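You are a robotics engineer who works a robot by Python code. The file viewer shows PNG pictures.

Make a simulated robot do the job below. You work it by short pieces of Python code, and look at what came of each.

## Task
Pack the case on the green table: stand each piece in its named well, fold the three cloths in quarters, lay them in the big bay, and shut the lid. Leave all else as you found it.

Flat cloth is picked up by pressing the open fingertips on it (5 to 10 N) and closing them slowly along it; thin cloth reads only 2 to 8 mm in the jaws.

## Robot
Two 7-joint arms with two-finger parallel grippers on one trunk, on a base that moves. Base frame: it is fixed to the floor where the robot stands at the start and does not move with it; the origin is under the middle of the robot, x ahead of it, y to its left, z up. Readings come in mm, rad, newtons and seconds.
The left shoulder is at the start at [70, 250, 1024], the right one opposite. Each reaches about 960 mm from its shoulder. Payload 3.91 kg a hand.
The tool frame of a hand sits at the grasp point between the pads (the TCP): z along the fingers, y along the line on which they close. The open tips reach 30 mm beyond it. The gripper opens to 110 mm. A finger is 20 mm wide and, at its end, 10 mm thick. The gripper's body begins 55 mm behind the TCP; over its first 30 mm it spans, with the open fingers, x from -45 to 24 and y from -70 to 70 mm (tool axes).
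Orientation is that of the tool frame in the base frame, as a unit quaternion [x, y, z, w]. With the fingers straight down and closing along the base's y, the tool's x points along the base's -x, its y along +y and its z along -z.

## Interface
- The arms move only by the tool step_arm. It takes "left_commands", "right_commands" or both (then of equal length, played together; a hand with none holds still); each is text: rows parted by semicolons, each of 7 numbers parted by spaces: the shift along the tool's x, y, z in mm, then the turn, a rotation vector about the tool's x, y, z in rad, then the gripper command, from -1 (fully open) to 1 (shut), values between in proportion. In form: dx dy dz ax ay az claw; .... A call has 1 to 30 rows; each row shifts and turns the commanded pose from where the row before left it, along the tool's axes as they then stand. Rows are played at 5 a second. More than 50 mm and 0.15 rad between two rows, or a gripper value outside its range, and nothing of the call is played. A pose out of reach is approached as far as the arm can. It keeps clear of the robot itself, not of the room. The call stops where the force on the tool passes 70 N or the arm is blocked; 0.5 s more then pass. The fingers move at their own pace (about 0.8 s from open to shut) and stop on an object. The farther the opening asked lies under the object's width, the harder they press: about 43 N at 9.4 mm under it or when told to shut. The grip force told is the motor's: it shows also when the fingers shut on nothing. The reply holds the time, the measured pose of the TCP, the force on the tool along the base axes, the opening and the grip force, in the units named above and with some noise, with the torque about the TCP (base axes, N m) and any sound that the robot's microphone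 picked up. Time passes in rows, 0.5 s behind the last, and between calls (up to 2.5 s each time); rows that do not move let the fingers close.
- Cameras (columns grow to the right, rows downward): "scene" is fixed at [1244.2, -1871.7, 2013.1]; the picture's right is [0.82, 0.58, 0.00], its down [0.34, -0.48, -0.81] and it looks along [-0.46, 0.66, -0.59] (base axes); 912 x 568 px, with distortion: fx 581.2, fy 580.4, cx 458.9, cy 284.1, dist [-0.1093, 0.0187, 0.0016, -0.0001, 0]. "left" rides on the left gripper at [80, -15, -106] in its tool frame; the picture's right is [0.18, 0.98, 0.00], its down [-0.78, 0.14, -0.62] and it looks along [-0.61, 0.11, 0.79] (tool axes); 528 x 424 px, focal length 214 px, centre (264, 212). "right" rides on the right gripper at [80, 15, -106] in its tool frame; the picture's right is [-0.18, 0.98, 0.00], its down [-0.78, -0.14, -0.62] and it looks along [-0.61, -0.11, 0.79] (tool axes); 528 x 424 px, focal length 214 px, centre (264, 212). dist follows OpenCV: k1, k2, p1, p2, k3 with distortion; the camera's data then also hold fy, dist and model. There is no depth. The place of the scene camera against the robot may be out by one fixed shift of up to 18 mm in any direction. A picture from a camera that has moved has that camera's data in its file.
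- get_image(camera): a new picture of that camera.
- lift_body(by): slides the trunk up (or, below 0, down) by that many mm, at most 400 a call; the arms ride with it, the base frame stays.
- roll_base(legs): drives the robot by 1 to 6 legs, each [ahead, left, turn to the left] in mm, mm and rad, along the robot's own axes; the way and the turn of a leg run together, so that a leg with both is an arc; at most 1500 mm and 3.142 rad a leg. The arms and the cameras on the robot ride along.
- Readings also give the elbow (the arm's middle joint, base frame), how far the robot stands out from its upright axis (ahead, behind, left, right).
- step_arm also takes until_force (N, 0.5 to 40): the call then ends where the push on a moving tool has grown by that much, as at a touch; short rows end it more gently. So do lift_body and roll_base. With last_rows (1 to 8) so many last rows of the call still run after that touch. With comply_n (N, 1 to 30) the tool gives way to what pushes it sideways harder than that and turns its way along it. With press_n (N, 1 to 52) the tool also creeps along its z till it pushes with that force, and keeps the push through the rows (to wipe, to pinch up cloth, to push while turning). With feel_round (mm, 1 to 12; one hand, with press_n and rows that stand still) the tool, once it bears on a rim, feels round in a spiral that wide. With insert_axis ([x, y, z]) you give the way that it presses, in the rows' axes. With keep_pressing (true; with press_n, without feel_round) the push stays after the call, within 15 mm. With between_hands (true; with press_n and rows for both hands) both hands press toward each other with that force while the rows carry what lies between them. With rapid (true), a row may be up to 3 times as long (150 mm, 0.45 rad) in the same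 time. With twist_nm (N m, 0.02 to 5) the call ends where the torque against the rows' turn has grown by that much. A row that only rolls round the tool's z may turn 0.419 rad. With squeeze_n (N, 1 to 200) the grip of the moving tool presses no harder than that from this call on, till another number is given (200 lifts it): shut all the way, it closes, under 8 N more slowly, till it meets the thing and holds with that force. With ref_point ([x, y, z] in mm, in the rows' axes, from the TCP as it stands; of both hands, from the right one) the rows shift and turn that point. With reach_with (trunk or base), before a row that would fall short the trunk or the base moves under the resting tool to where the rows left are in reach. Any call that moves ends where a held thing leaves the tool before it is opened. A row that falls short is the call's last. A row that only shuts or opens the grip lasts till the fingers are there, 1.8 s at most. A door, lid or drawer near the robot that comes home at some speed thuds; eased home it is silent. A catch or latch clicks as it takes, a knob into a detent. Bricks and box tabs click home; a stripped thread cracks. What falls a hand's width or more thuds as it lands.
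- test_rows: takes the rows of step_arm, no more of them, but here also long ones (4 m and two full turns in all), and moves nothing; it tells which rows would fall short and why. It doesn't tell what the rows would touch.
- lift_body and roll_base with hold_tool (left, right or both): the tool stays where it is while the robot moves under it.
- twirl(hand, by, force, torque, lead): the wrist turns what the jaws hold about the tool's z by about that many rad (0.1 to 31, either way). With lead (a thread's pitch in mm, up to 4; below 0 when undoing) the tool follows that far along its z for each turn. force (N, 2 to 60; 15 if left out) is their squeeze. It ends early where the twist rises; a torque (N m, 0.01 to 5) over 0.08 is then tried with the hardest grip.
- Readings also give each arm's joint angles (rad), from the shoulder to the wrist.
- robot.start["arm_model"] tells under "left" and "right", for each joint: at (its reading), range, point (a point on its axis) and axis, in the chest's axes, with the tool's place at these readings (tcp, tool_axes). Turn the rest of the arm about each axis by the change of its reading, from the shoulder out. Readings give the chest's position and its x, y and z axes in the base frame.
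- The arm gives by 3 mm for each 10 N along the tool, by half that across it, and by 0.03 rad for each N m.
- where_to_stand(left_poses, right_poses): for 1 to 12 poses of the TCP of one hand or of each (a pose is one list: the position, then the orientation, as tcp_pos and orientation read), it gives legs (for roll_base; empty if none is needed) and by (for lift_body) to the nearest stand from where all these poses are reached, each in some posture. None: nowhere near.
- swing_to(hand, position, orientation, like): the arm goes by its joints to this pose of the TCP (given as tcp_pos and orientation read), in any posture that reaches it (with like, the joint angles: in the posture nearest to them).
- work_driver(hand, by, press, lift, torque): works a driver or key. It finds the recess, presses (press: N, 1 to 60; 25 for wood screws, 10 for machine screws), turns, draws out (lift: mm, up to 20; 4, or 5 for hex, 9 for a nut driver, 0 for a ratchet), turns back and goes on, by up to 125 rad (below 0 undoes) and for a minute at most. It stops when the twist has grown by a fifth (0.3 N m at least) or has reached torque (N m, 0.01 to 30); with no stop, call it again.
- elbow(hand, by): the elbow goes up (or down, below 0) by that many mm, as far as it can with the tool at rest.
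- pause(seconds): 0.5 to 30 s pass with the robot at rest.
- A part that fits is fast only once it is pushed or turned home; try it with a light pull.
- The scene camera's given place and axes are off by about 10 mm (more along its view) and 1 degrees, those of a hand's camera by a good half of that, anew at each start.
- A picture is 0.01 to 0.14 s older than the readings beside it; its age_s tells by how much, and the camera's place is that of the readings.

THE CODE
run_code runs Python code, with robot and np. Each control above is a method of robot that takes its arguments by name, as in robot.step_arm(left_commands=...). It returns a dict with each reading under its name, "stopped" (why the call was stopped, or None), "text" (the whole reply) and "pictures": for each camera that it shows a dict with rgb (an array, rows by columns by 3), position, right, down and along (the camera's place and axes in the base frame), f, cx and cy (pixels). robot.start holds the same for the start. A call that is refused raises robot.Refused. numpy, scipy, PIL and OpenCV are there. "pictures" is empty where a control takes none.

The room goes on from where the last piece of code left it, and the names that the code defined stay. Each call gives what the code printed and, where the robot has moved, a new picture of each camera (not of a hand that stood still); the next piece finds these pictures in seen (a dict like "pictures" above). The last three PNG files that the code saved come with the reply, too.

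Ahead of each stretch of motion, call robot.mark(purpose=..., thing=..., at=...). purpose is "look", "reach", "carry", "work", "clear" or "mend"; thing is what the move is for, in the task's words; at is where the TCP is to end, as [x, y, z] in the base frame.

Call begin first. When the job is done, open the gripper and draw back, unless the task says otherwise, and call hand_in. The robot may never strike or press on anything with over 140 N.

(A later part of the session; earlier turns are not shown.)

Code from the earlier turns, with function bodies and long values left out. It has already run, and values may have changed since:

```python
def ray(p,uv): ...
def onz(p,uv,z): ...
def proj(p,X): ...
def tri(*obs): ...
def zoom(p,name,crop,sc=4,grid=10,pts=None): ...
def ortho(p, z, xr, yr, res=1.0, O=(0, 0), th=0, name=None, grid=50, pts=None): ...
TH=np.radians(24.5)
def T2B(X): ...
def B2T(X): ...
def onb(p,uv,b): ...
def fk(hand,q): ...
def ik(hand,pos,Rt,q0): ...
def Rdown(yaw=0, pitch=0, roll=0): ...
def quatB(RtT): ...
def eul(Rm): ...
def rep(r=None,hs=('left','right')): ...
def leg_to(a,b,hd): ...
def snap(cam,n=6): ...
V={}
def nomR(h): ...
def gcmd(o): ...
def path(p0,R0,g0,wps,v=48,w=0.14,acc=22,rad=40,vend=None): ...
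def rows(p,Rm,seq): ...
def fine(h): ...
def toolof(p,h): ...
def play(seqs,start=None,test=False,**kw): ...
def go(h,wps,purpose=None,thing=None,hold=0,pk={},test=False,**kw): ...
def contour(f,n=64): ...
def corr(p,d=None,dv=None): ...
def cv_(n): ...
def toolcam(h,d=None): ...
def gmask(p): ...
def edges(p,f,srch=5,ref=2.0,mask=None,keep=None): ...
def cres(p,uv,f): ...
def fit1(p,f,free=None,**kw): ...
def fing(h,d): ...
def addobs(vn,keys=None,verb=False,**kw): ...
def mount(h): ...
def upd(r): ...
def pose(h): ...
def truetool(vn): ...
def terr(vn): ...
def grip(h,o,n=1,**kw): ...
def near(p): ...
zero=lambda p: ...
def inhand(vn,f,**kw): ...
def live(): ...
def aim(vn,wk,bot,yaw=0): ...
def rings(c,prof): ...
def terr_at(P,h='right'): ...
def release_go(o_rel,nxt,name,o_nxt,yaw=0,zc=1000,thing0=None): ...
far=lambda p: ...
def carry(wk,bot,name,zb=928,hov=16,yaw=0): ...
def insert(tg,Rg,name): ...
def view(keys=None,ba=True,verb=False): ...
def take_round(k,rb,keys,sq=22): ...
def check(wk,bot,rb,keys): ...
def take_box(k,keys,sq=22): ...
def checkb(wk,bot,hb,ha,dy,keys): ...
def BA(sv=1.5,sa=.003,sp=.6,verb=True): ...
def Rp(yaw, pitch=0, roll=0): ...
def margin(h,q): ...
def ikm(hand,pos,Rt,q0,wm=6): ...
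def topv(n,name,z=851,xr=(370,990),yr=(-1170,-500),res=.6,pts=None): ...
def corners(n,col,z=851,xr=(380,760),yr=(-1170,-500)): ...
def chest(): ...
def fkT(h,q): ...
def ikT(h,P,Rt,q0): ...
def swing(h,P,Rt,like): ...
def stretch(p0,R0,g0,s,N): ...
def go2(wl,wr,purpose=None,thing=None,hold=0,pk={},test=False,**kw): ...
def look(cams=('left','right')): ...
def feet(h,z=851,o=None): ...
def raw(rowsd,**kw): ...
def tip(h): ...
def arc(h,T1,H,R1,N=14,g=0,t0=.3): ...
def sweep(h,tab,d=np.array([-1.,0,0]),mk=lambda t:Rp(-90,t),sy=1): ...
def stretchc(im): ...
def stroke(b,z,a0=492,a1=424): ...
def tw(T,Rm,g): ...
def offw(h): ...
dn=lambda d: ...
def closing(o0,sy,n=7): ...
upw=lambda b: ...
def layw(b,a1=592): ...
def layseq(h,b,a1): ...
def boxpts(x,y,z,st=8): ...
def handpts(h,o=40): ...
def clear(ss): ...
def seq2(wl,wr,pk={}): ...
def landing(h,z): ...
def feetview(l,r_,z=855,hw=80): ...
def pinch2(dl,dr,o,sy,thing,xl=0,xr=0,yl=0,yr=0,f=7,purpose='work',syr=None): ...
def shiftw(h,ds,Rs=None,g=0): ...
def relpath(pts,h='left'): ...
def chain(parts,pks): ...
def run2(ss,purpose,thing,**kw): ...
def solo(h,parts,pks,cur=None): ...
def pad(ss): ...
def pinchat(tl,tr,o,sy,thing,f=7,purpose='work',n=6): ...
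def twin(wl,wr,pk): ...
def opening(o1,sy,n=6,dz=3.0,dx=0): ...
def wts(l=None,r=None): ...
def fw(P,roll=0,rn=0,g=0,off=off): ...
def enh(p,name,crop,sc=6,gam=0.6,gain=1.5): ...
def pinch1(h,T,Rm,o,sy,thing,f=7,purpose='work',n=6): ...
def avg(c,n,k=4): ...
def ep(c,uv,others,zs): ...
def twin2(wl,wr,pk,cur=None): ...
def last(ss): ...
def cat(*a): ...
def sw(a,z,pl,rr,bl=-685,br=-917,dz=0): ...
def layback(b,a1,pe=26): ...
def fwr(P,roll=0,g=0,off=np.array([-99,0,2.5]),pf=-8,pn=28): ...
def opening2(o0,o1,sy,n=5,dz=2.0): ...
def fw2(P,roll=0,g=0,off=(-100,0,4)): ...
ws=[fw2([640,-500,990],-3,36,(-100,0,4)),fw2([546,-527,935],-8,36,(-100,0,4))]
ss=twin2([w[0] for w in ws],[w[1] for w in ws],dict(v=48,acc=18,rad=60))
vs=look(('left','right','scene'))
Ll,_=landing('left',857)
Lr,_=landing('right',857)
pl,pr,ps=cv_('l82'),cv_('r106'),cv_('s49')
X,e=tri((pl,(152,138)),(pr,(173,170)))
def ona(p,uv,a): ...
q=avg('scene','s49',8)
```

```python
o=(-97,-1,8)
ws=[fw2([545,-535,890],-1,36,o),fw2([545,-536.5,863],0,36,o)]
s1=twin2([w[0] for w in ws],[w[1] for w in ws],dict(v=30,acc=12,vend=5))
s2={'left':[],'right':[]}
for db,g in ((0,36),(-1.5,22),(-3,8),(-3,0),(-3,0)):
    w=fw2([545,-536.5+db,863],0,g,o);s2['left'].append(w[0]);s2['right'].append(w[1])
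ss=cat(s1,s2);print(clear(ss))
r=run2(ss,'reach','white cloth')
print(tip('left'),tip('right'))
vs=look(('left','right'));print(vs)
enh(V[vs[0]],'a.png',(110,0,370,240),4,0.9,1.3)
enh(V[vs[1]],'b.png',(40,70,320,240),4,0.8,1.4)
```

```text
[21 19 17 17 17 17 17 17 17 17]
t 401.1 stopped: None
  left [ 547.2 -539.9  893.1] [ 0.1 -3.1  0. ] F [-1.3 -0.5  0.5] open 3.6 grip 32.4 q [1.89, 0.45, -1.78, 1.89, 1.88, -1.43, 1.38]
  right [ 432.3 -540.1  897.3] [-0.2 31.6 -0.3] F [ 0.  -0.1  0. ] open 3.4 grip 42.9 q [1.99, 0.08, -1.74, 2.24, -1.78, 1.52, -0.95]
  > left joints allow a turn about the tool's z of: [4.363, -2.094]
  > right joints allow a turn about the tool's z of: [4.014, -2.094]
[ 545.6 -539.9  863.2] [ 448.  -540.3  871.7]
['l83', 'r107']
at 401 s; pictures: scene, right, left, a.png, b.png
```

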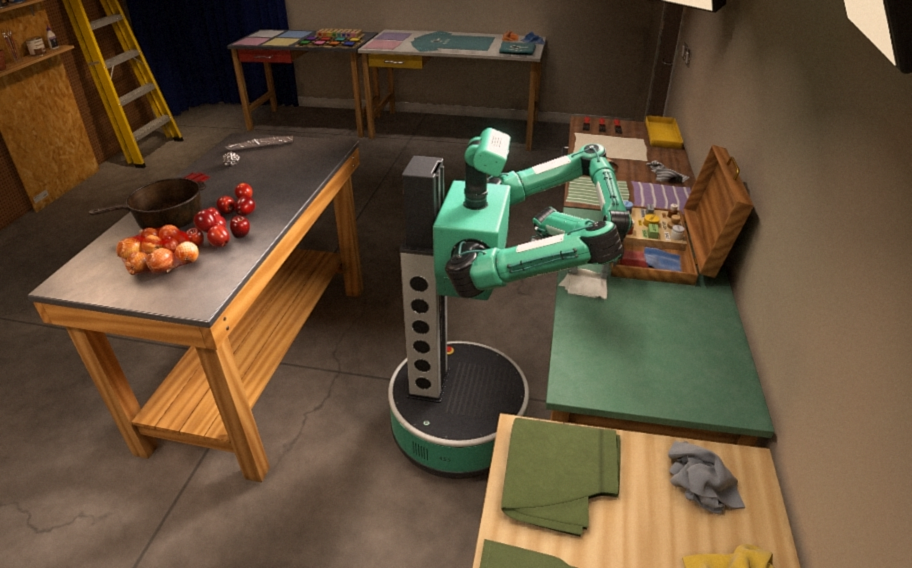

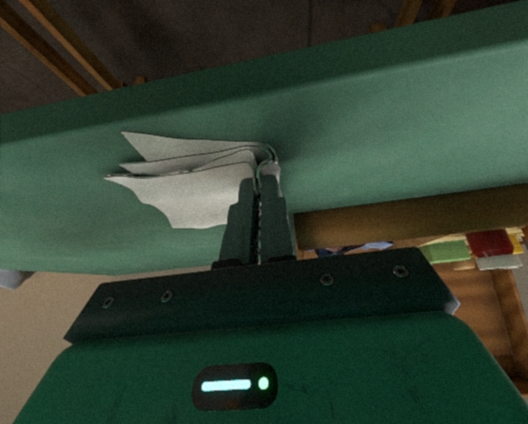

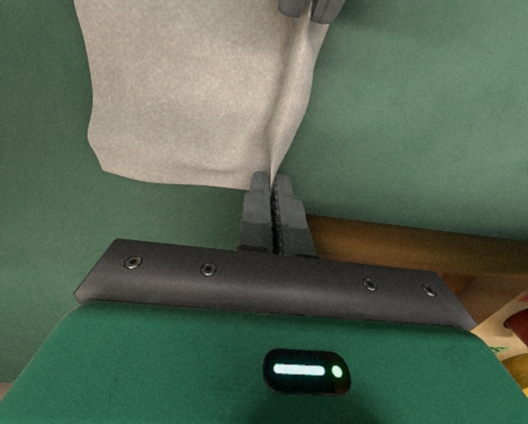

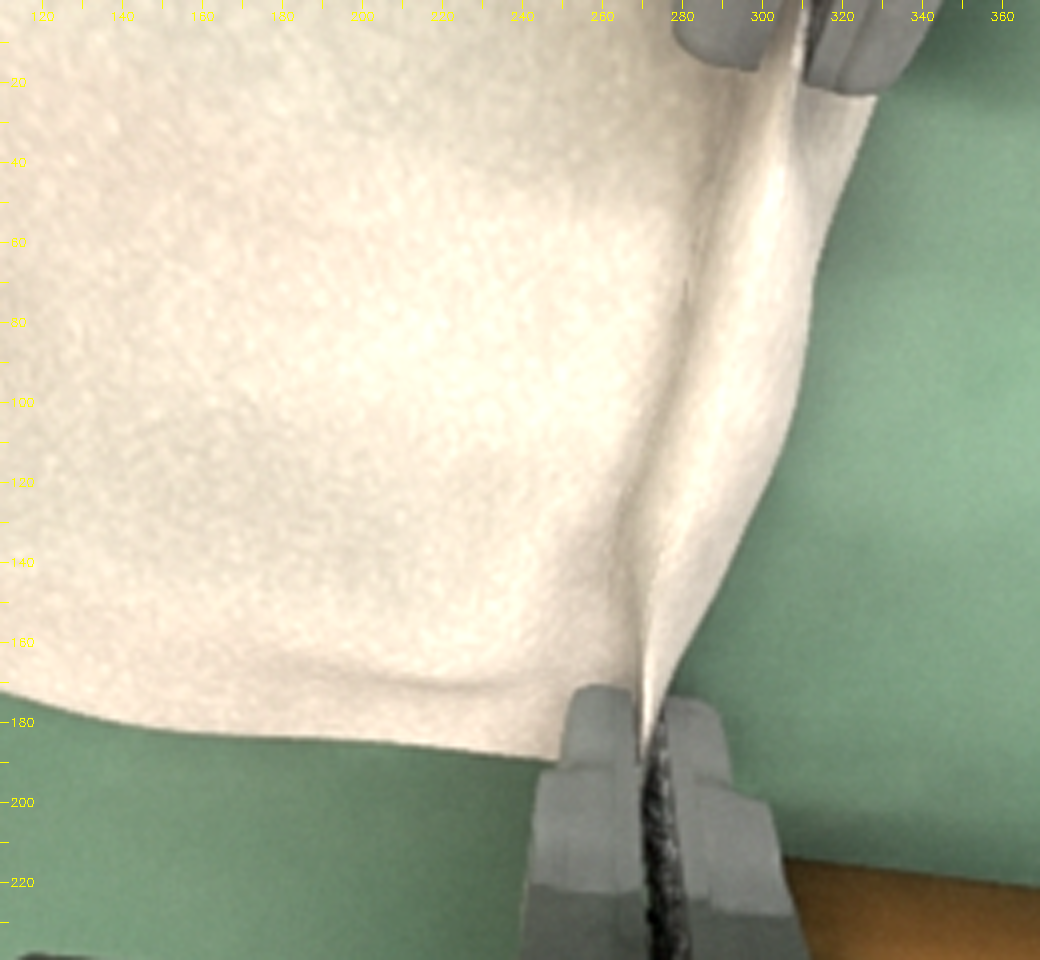

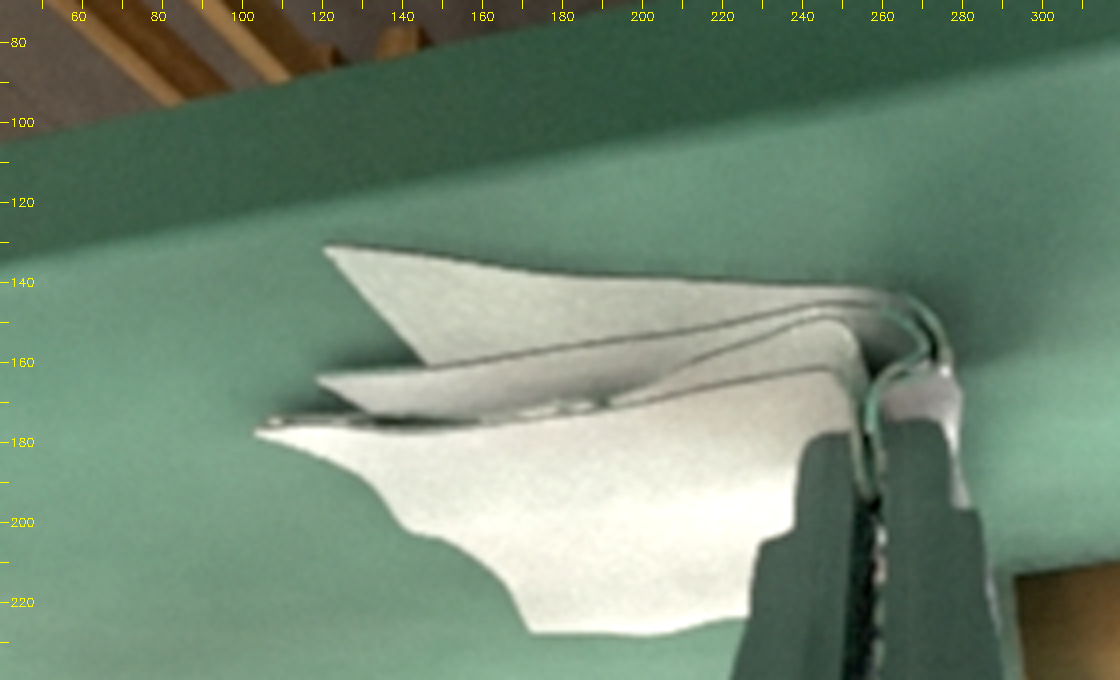

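```python
ws=[fw2([545,-540,905],0,0,(-97,0,7)),fw2([556,-562,985],0,0,(-97,0,5)),fw2([640,-582,1008],0,0,(-97,0,5)),fw2([742,-578,1005],0,0,(-97,0,5))]
ss=twin2([w[0] for w in ws],[w[1] for w in ws],dict(v=34,acc=10,rad=50))
print(clear(ss));play(ss,test=True)
r=run2(ss,'carry','white cloth')
print(tip('left'),tip('right'))
vs=look(('left','right','scene'));print(vs)
enh(V[vs[0]],'a.png',(150,0,400,260),4,0.9,1.3)
enh(V[vs[1]],'b.png',(170,20,370,240),4,0.8,1.4)
enh(V[vs[2]],'c.png',(600,215,710,325),8,1.2,1.1)
```

```text
[17 18 18 19 19 19 19 19 19 19 19 19]
every row is in reach
t 404.7 stopped: None
  left [ 742.4 -578.9 1035. ] [-0.  -2.7  0. ] F [-1.1 -0.4 -0.7] open 3.6 grip 32.4 q [1.95, 0.1, -1.7, 0.95, 1.96, -1.75, 0.85]
  right [ 628.9 -579.1 1035.3] [ 0.  32.   0.5] F [-0.1 -0.4 -0.2] open 3.4 grip 43.3 q [2.03, 0.32, -1.63, 1.79, -1.68, 1.49, -1.66]
  > left joints allow a turn about the tool's z of: [3.84, -2.269]
  > right joints allow a turn about the tool's z of: [4.712, -1.222]
[ 740.9 -578.9 1005.1] [ 644.8 -578.8 1009.9]
['l84', 'r108', 's50']
at 406 s; pictures: scene, right, left, a.png, b.png, c.png
```

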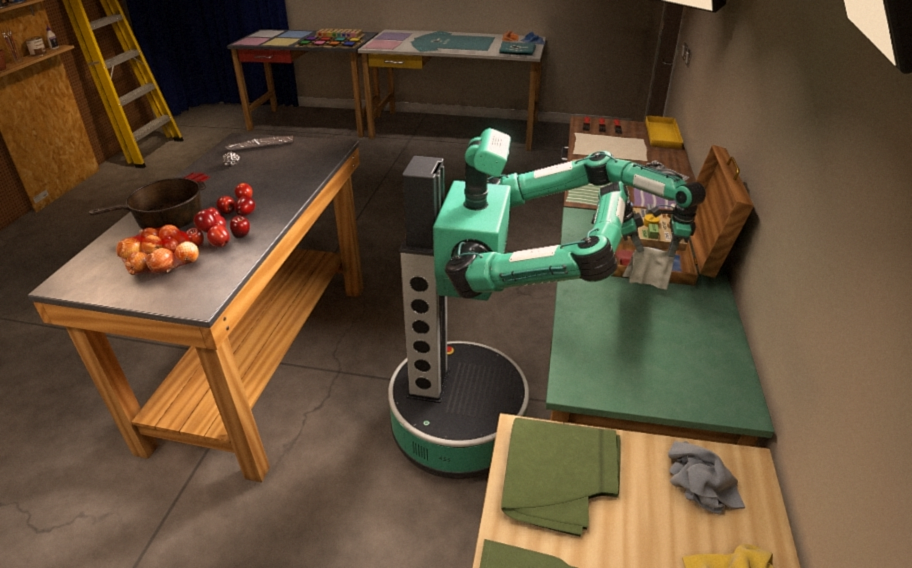

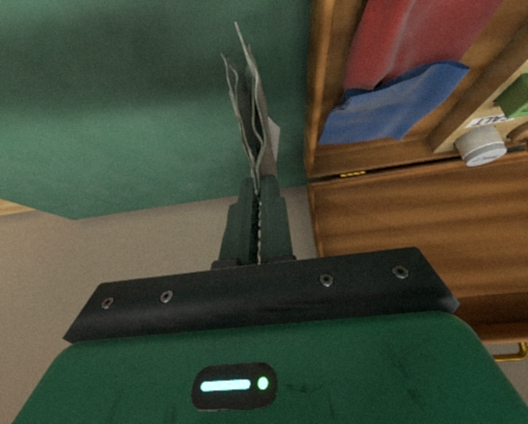

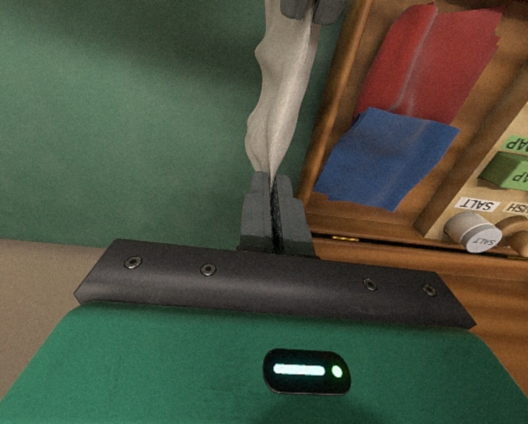

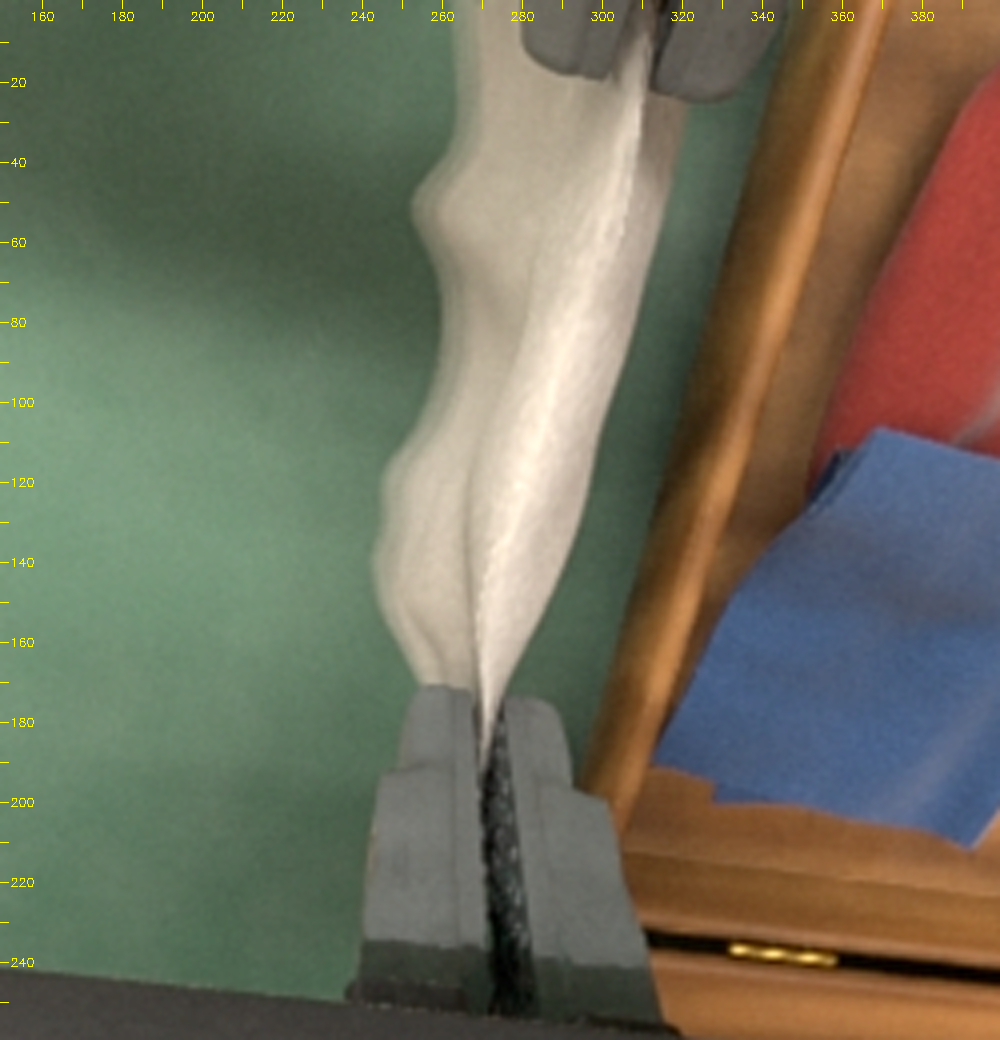

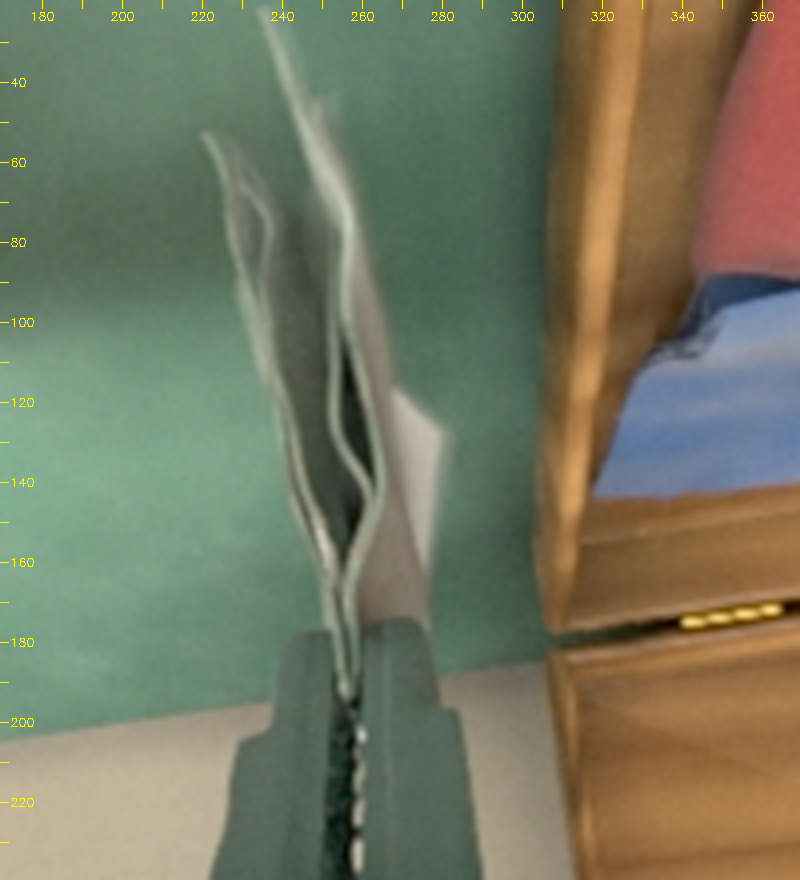

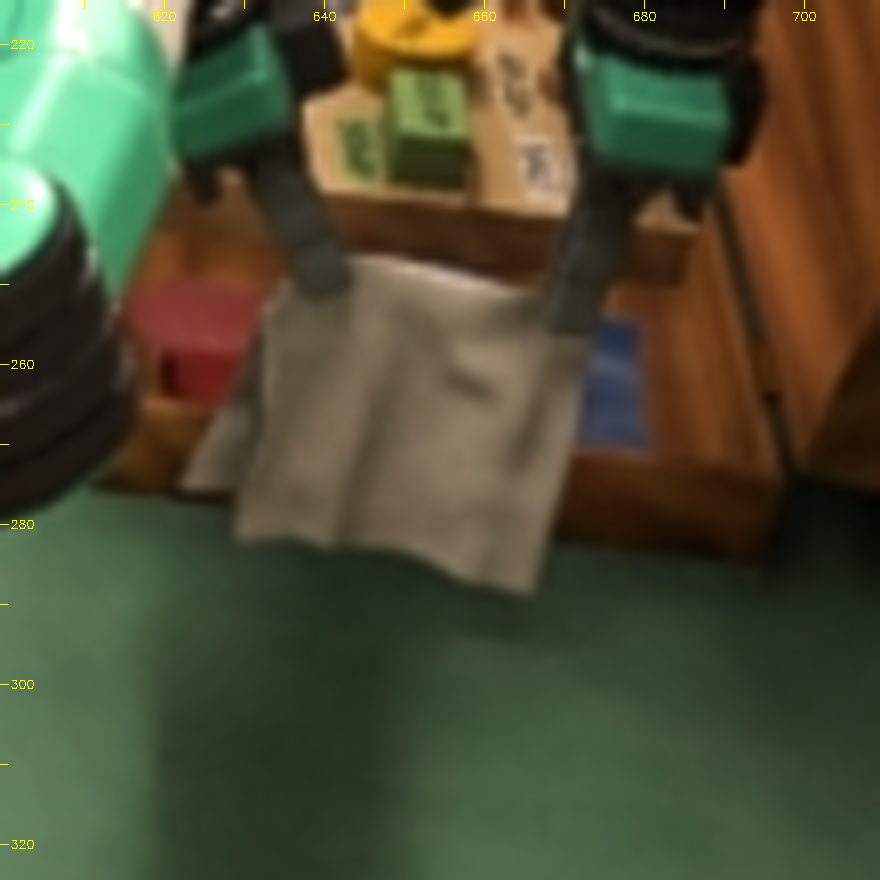

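```python
pl,pr,ps=cv_('l84'),cv_('r108'),cv_('s50')
for u,s_ in [((235,21),(622.3,275.5)),((221,52),(629,282))]:
    X,e=tri((pr,u),(ps,s_));print(B2T(X),e)
print(onb(ps,(666,288.5),-590))
for ul,ur in [((369,106),(351,89.5)),((459,128),(470,68)),((313,190),(318,143)),((392,211),(401,139))]:
    X,e=tri((pl,ul),(pr,ur));print('blue',B2T(X),e)
enh(V['l84'],'a.png',(300,0,510,220),4,0.7,1.5)
enh(V['r108'],'b.png',(300,0,510,160),5,0.7,1.5)
```

```text
[ 603.1 -579.2  897.9] [0.4, 0.4]
[ 626.7 -597.6  887.8] [0.9, 0.9]
[ 751.5 -590.   872.9]
blue [ 689.9 -477.1  891.5] [1.1, 1.1]
blue [ 694.9 -359.7  887.7] [1.1, 1.1]
blue [ 810.3 -495.8  864.1] [0.8, 0.8]
blue [ 822.3 -367.2  874.3] [0.9, 0.9]
at 406 s; pictures: a.png, b.png
```

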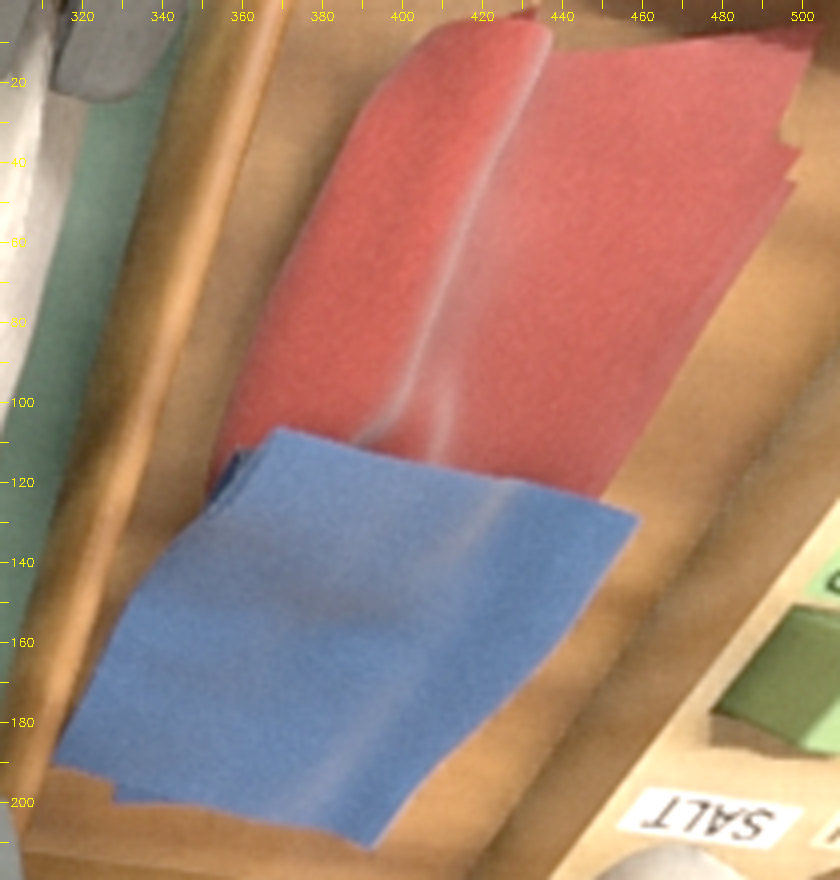

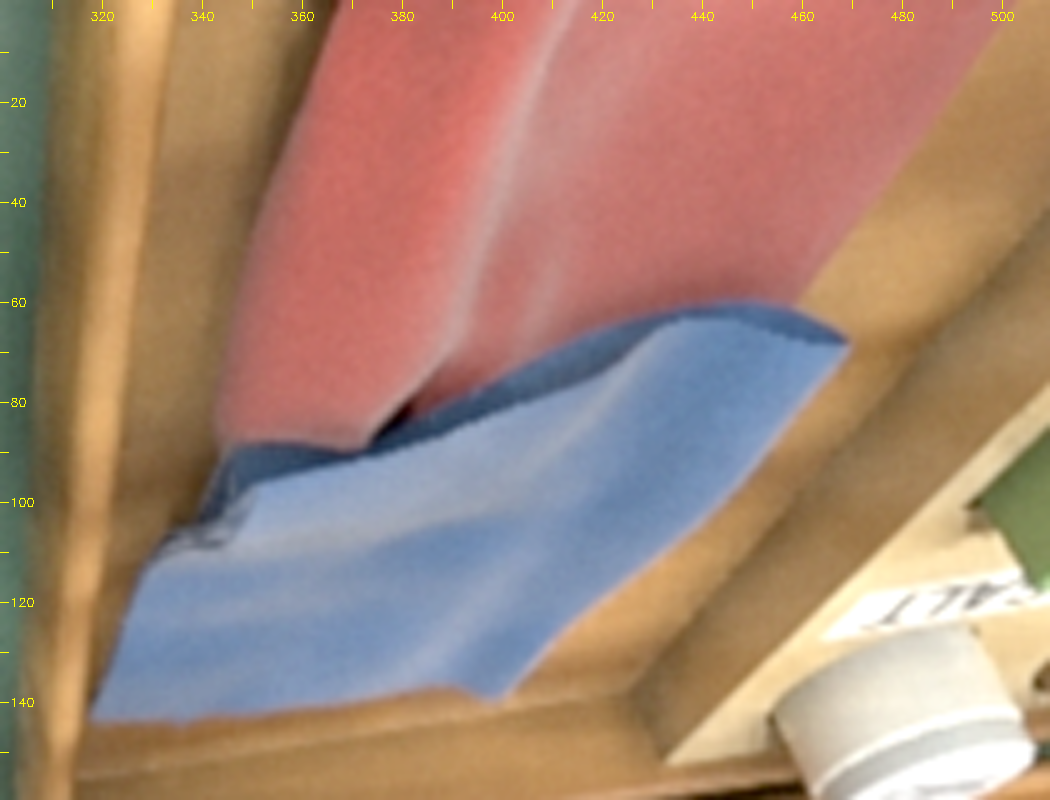

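```python
ws=[fw2([745,-522,975],0,0,(-97,0,3)),fw2([748,-455,940],0,0,(-97,0,1)),fw2([748,-398,918],0,0,(-97,0,-1)),fw2([748,-367,892],0,0,(-97,0,-3))]
ss=twin2([w[0] for w in ws],[w[1] for w in ws],dict(v=17,acc=8,rad=30))
print(clear(ss),len(ss['left']));play(ss,test=True)
r=run2(ss,'carry','white cloth')
print(tip('left'),tip('right'))
vs=look(('left','right','scene'));print(vs)
enh(V[vs[0]],'a.png',(40,0,360,230),3,0.8,1.4)
enh(V[vs[1]],'b.png',(60,90,370,260),4,0.7,1.5)
enh(V[vs[2]],'c.png',(600,195,720,305),8,0.9,1.2)
```

```text
[18 19 19 20 20 21 21 21 21 21 22 22 22 23 23 23] 16
every row is in reach
t 410.3 stopped: None
  left [ 750.4 -366.   923.4] [ 0.  -3.   0.1] F [-1.8 -0.4 -0.3] open 3.6 grip 32.4 q [1.85, 0.54, -1.8, 1.26, 1.85, -1.6, 0.68]
  right [ 635.6 -365.5  914.2] [ 0.3 32.3 -0.2] F [ 0.4 -0.4  1.3] open 3.4 grip 43.4 q [1.85, -0.23, -1.74, 1.33, -1.82, 1.41, -1.54]
  > left joints allow a turn about the tool's z of: [3.665, -2.443]
  > right joints allow a turn about the tool's z of: [4.887, -1.396]
[ 748.8 -365.9  893.4] [ 651.7 -365.5  888.9]
['l85', 'r109', 's51']
at 410 s; pictures: scene, right, left, a.png, b.png, c.png
```

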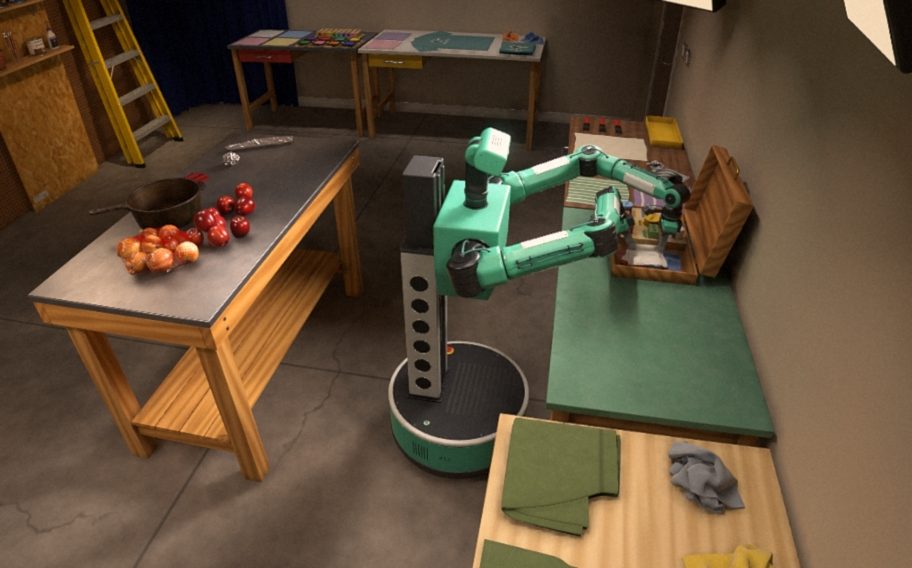

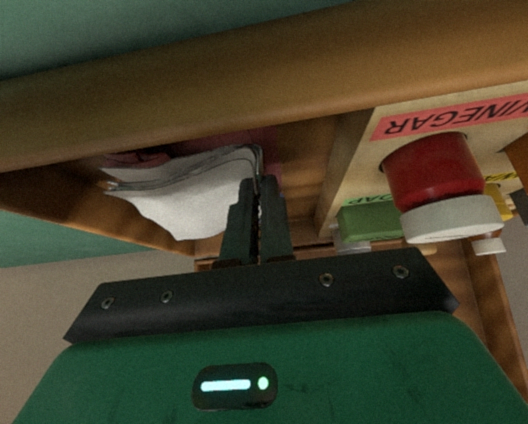

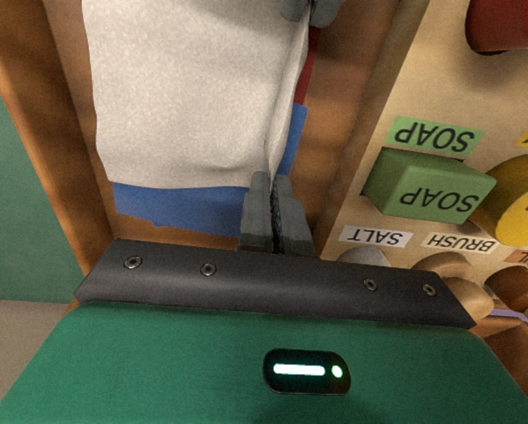

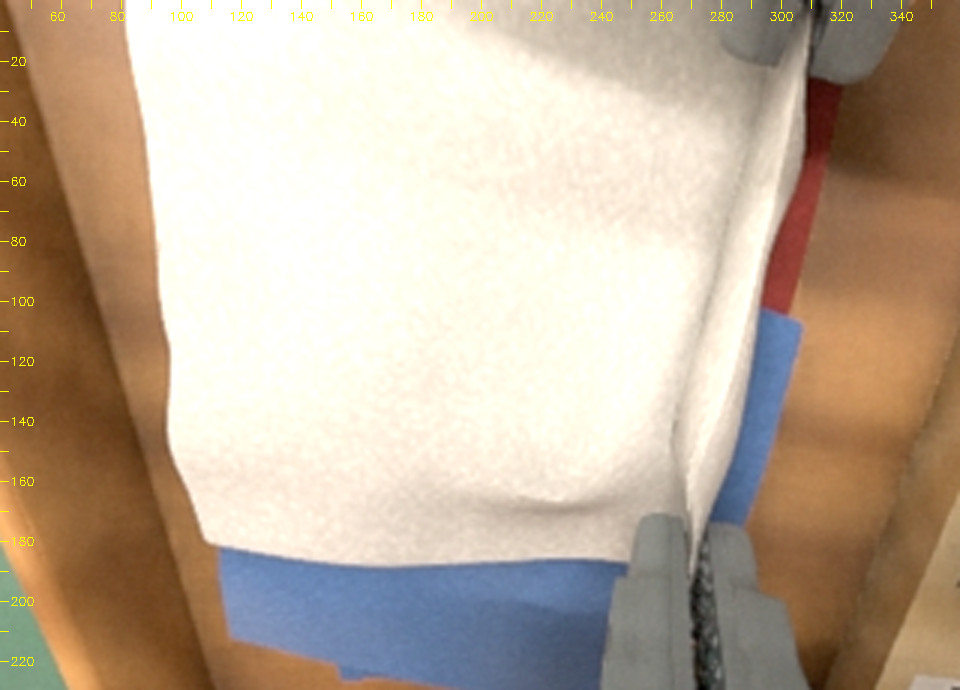

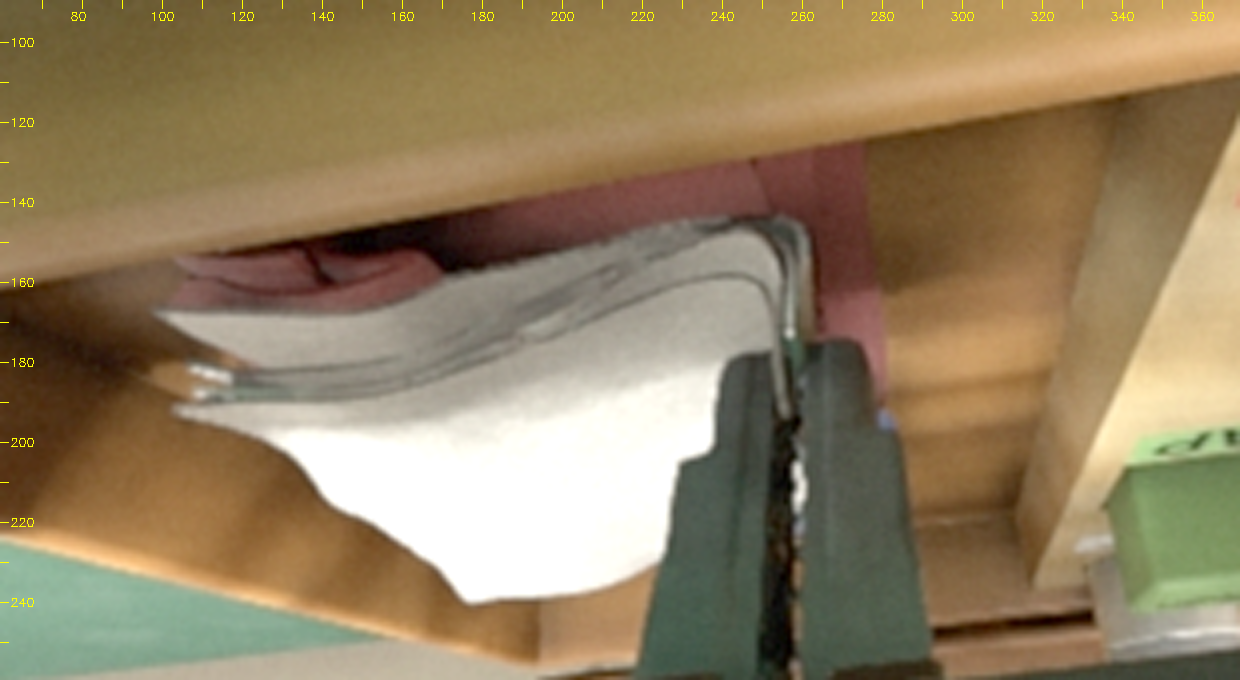

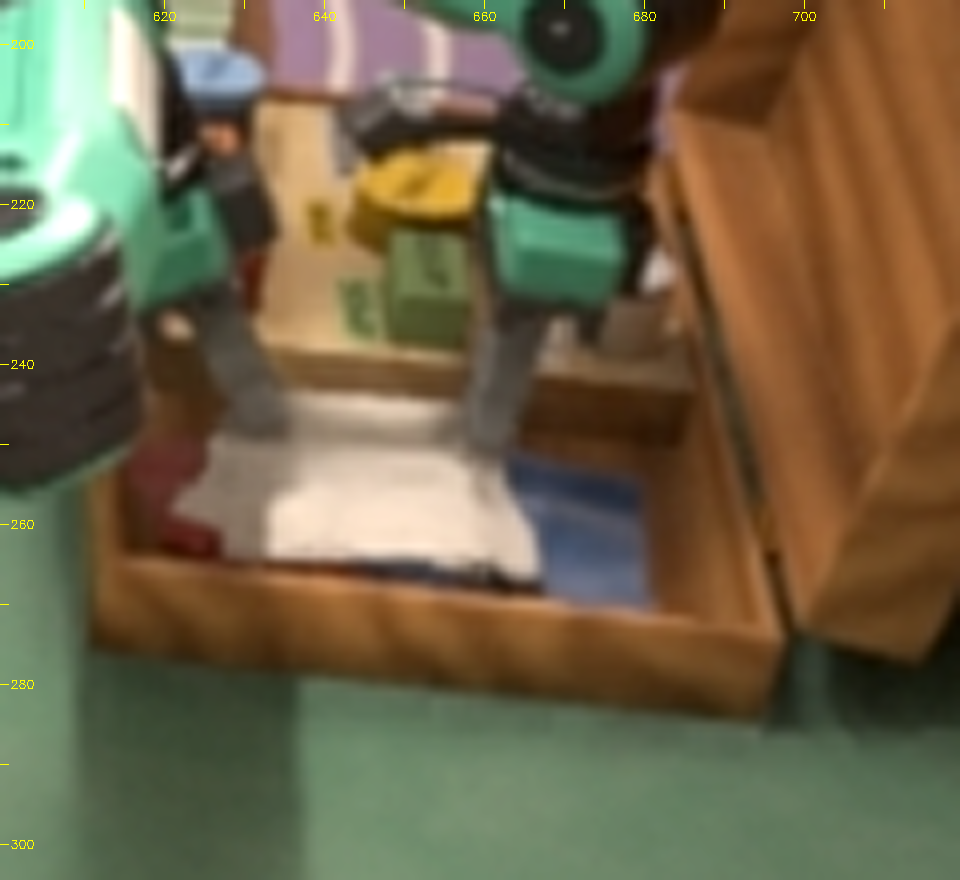

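```python
o=(-97,0,-3)
s0={'left':[],'right':[]}
for db,g in ((3,10),(7,20),(10,28),(10,28)):
    w=fw2([748.5,-366+db,891.5],0,g,o);s0['left'].append(w[0]);s0['right'].append(w[1])
ws=[fw2([748,-354,925],0,28,o),fw2([742,-372,985],0,34,(-102,-4,0)),fw2([730,-395,1030],0,40,(-112,-25,0))]
s1=twin2([w[0] for w in ws],[w[1] for w in ws],dict(v=36,acc=12),cur=last(s0))
ss=cat(s0,s1);print(clear(ss))
r=run2(ss,'clear','white cloth')
vs=look(('left','right','scene'));print(vs)
for i,n in enumerate(vs[:2]):
    p=cv_(n);p['rgb']=np.clip(((p['rgb']/255.)*1.2)**0.85*255,0,255).astype(np.uint8)
    ortho(p,885,(560,880),(-560,-280),0.35,th=TH,name='ab'[i]+'.png')
enh(V[vs[2]],'c.png',(600,135,770,300),6,0.8,1.2)
```

```text
[23 23 23 23 23 23 24 26 30 33 34]
t 413.0 stopped: None
  left [ 731.2 -395.5 1059.9] [-0.  -2.7 -0.2] F [-1.4 -0.6 -0.1] open 39.9 grip 0.1 q [2.01, 0.47, -1.73, 1.18, 1.95, -1.79, 0.71]
  right [ 602.1 -420.9 1055.4] [-0.1 31.9 -0. ] F [ 0.5 -0.4  0.2] open 40.5 grip 0.0 q [2.04, -0.07, -1.57, 1.47, -1.66, 1.57, -1.59]
  > left joints allow a turn about the tool's z of: [3.665, -2.618]
  > right joints allow a turn about the tool's z of: [4.712, -1.396]
['l86', 'r110', 's52']
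at 413 s; pictures: scene, right, left, a.png, b.png, c.png
```

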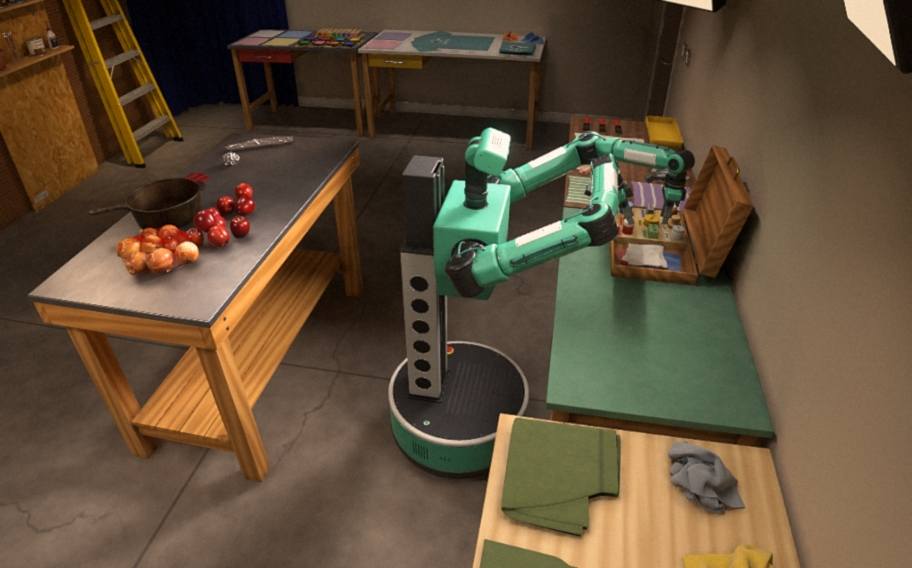

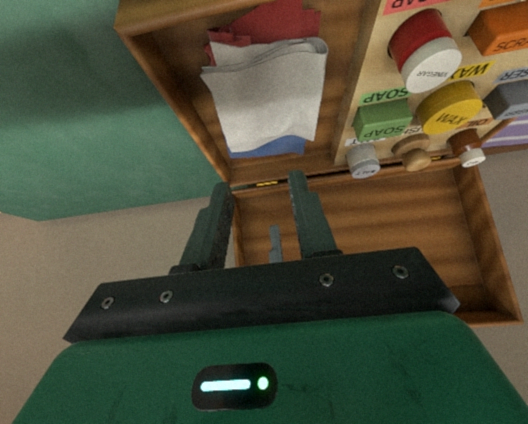

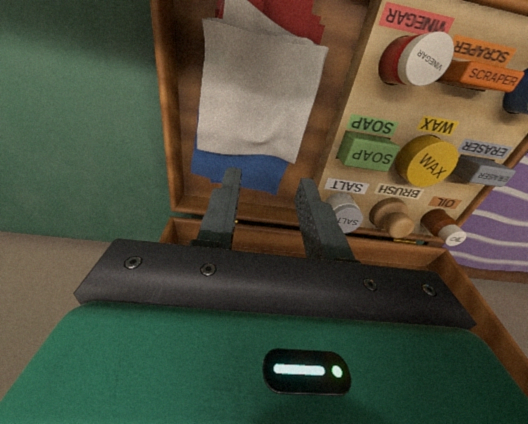

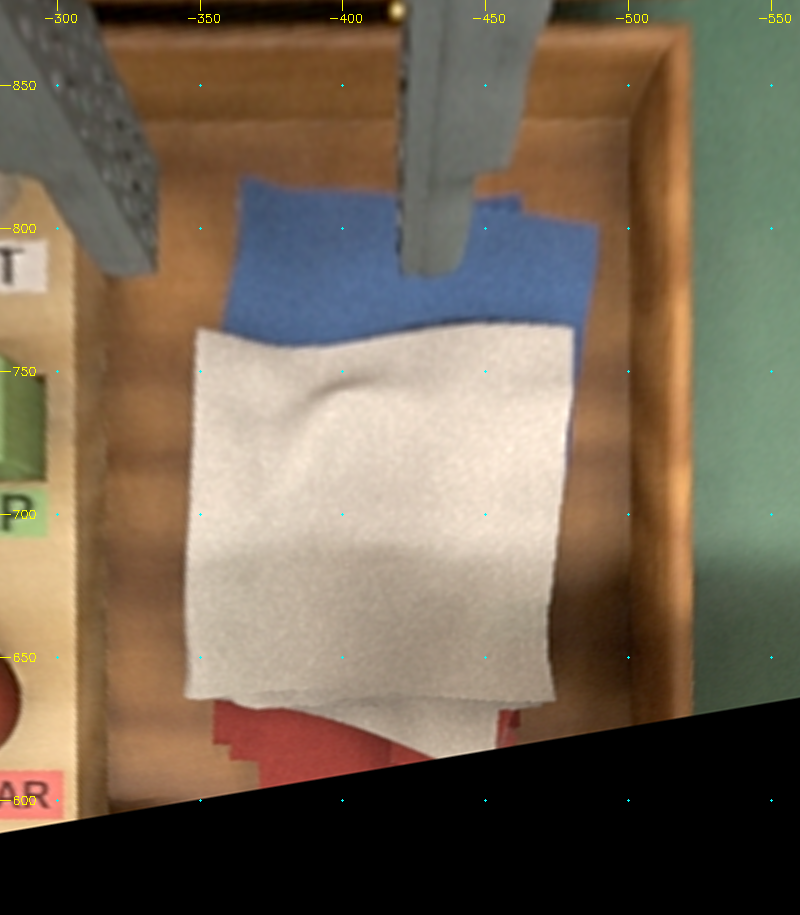

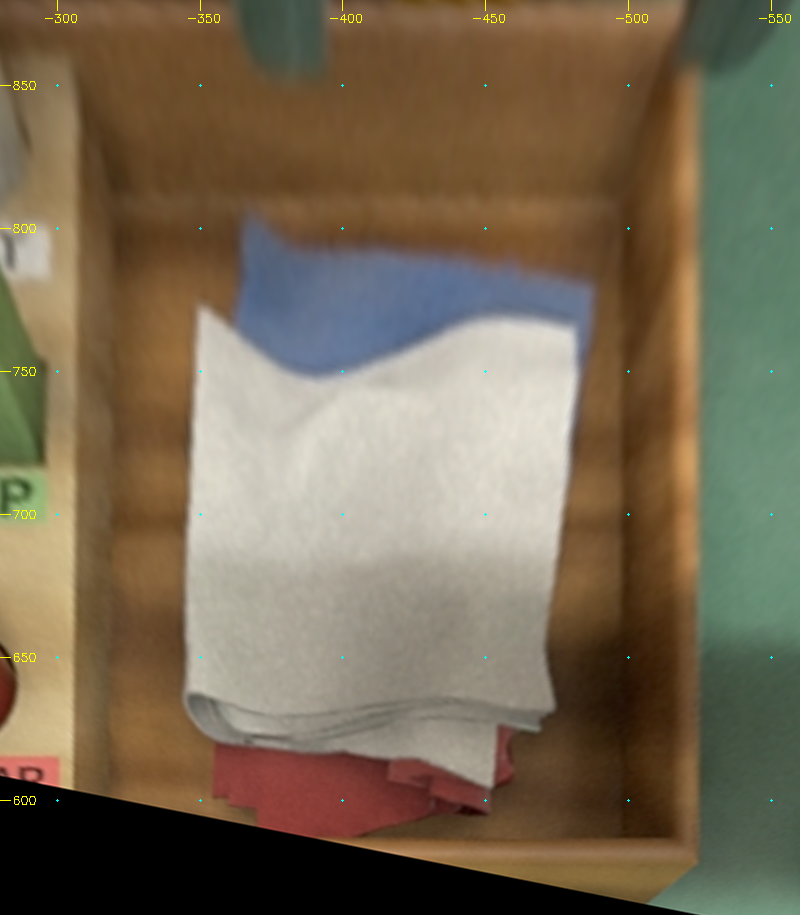

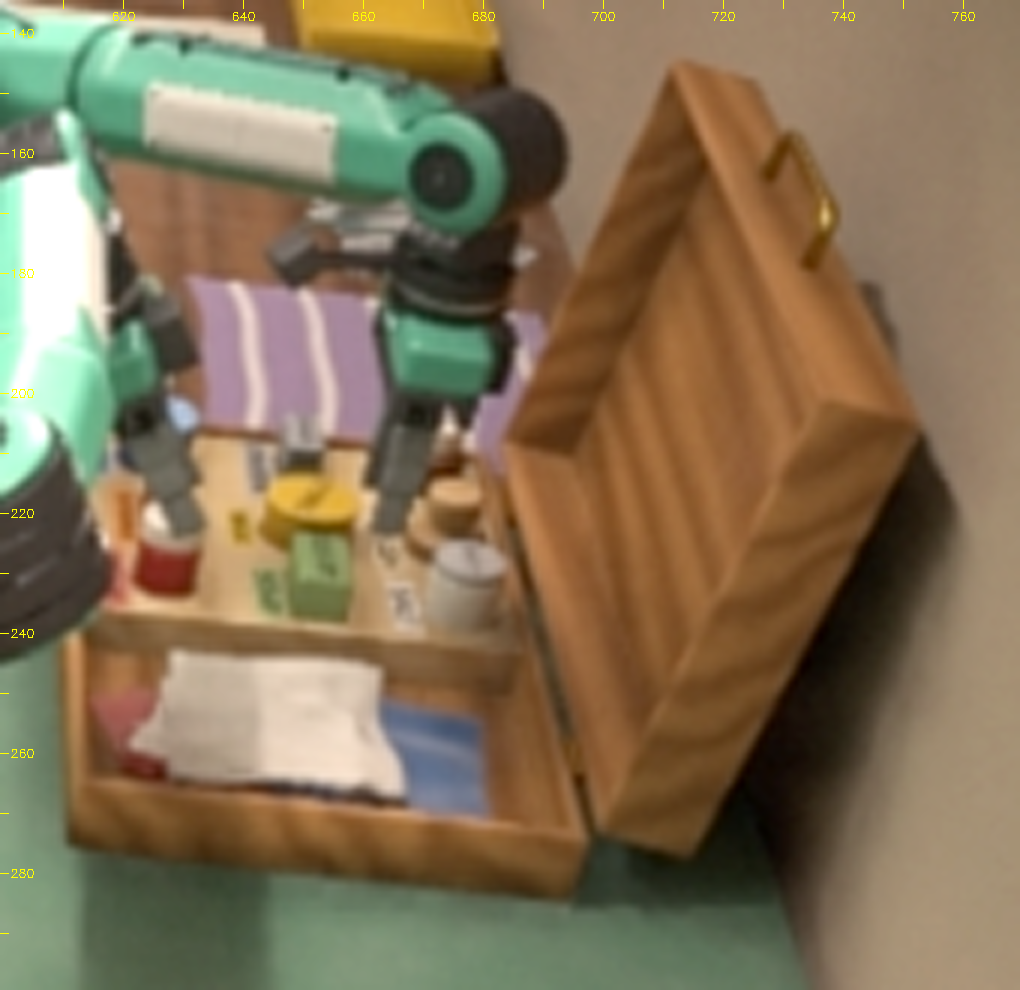

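```python
enh(avg('right','r110',8),'a.png',(190,0,340,90),7,0.75,1.5)
enh(V['r109'],'b.png',(90,135,200,200),10,0.55,2.2)
enh(avg('scene','s52',8),'c.png',(610,238,690,280),13,0.8,1.3)
pl,pr,ps=cv_('l86'),cv_('r110'),cv_('s52')
for ul,ur in [((202,19),(201,74)),((329,47),(327,51)),((294,163),(314,141)),((196,149),(231,153))]:
    X,e=tri((pl,ul),(pr,ur));print('white',B2T(X),e)
```

```text
white [ 634.9 -474.3  880. ] [0.6, 0.6]
white [ 635.6 -344.6  885.6] [0.3, 0.3]
white [ 761.2 -351.   894.3] [0.3, 0.3]
white [ 765.5 -481.1  886.8] [0.3, 0.3]
at 413 s; pictures: a.png, b.png, c.png
```

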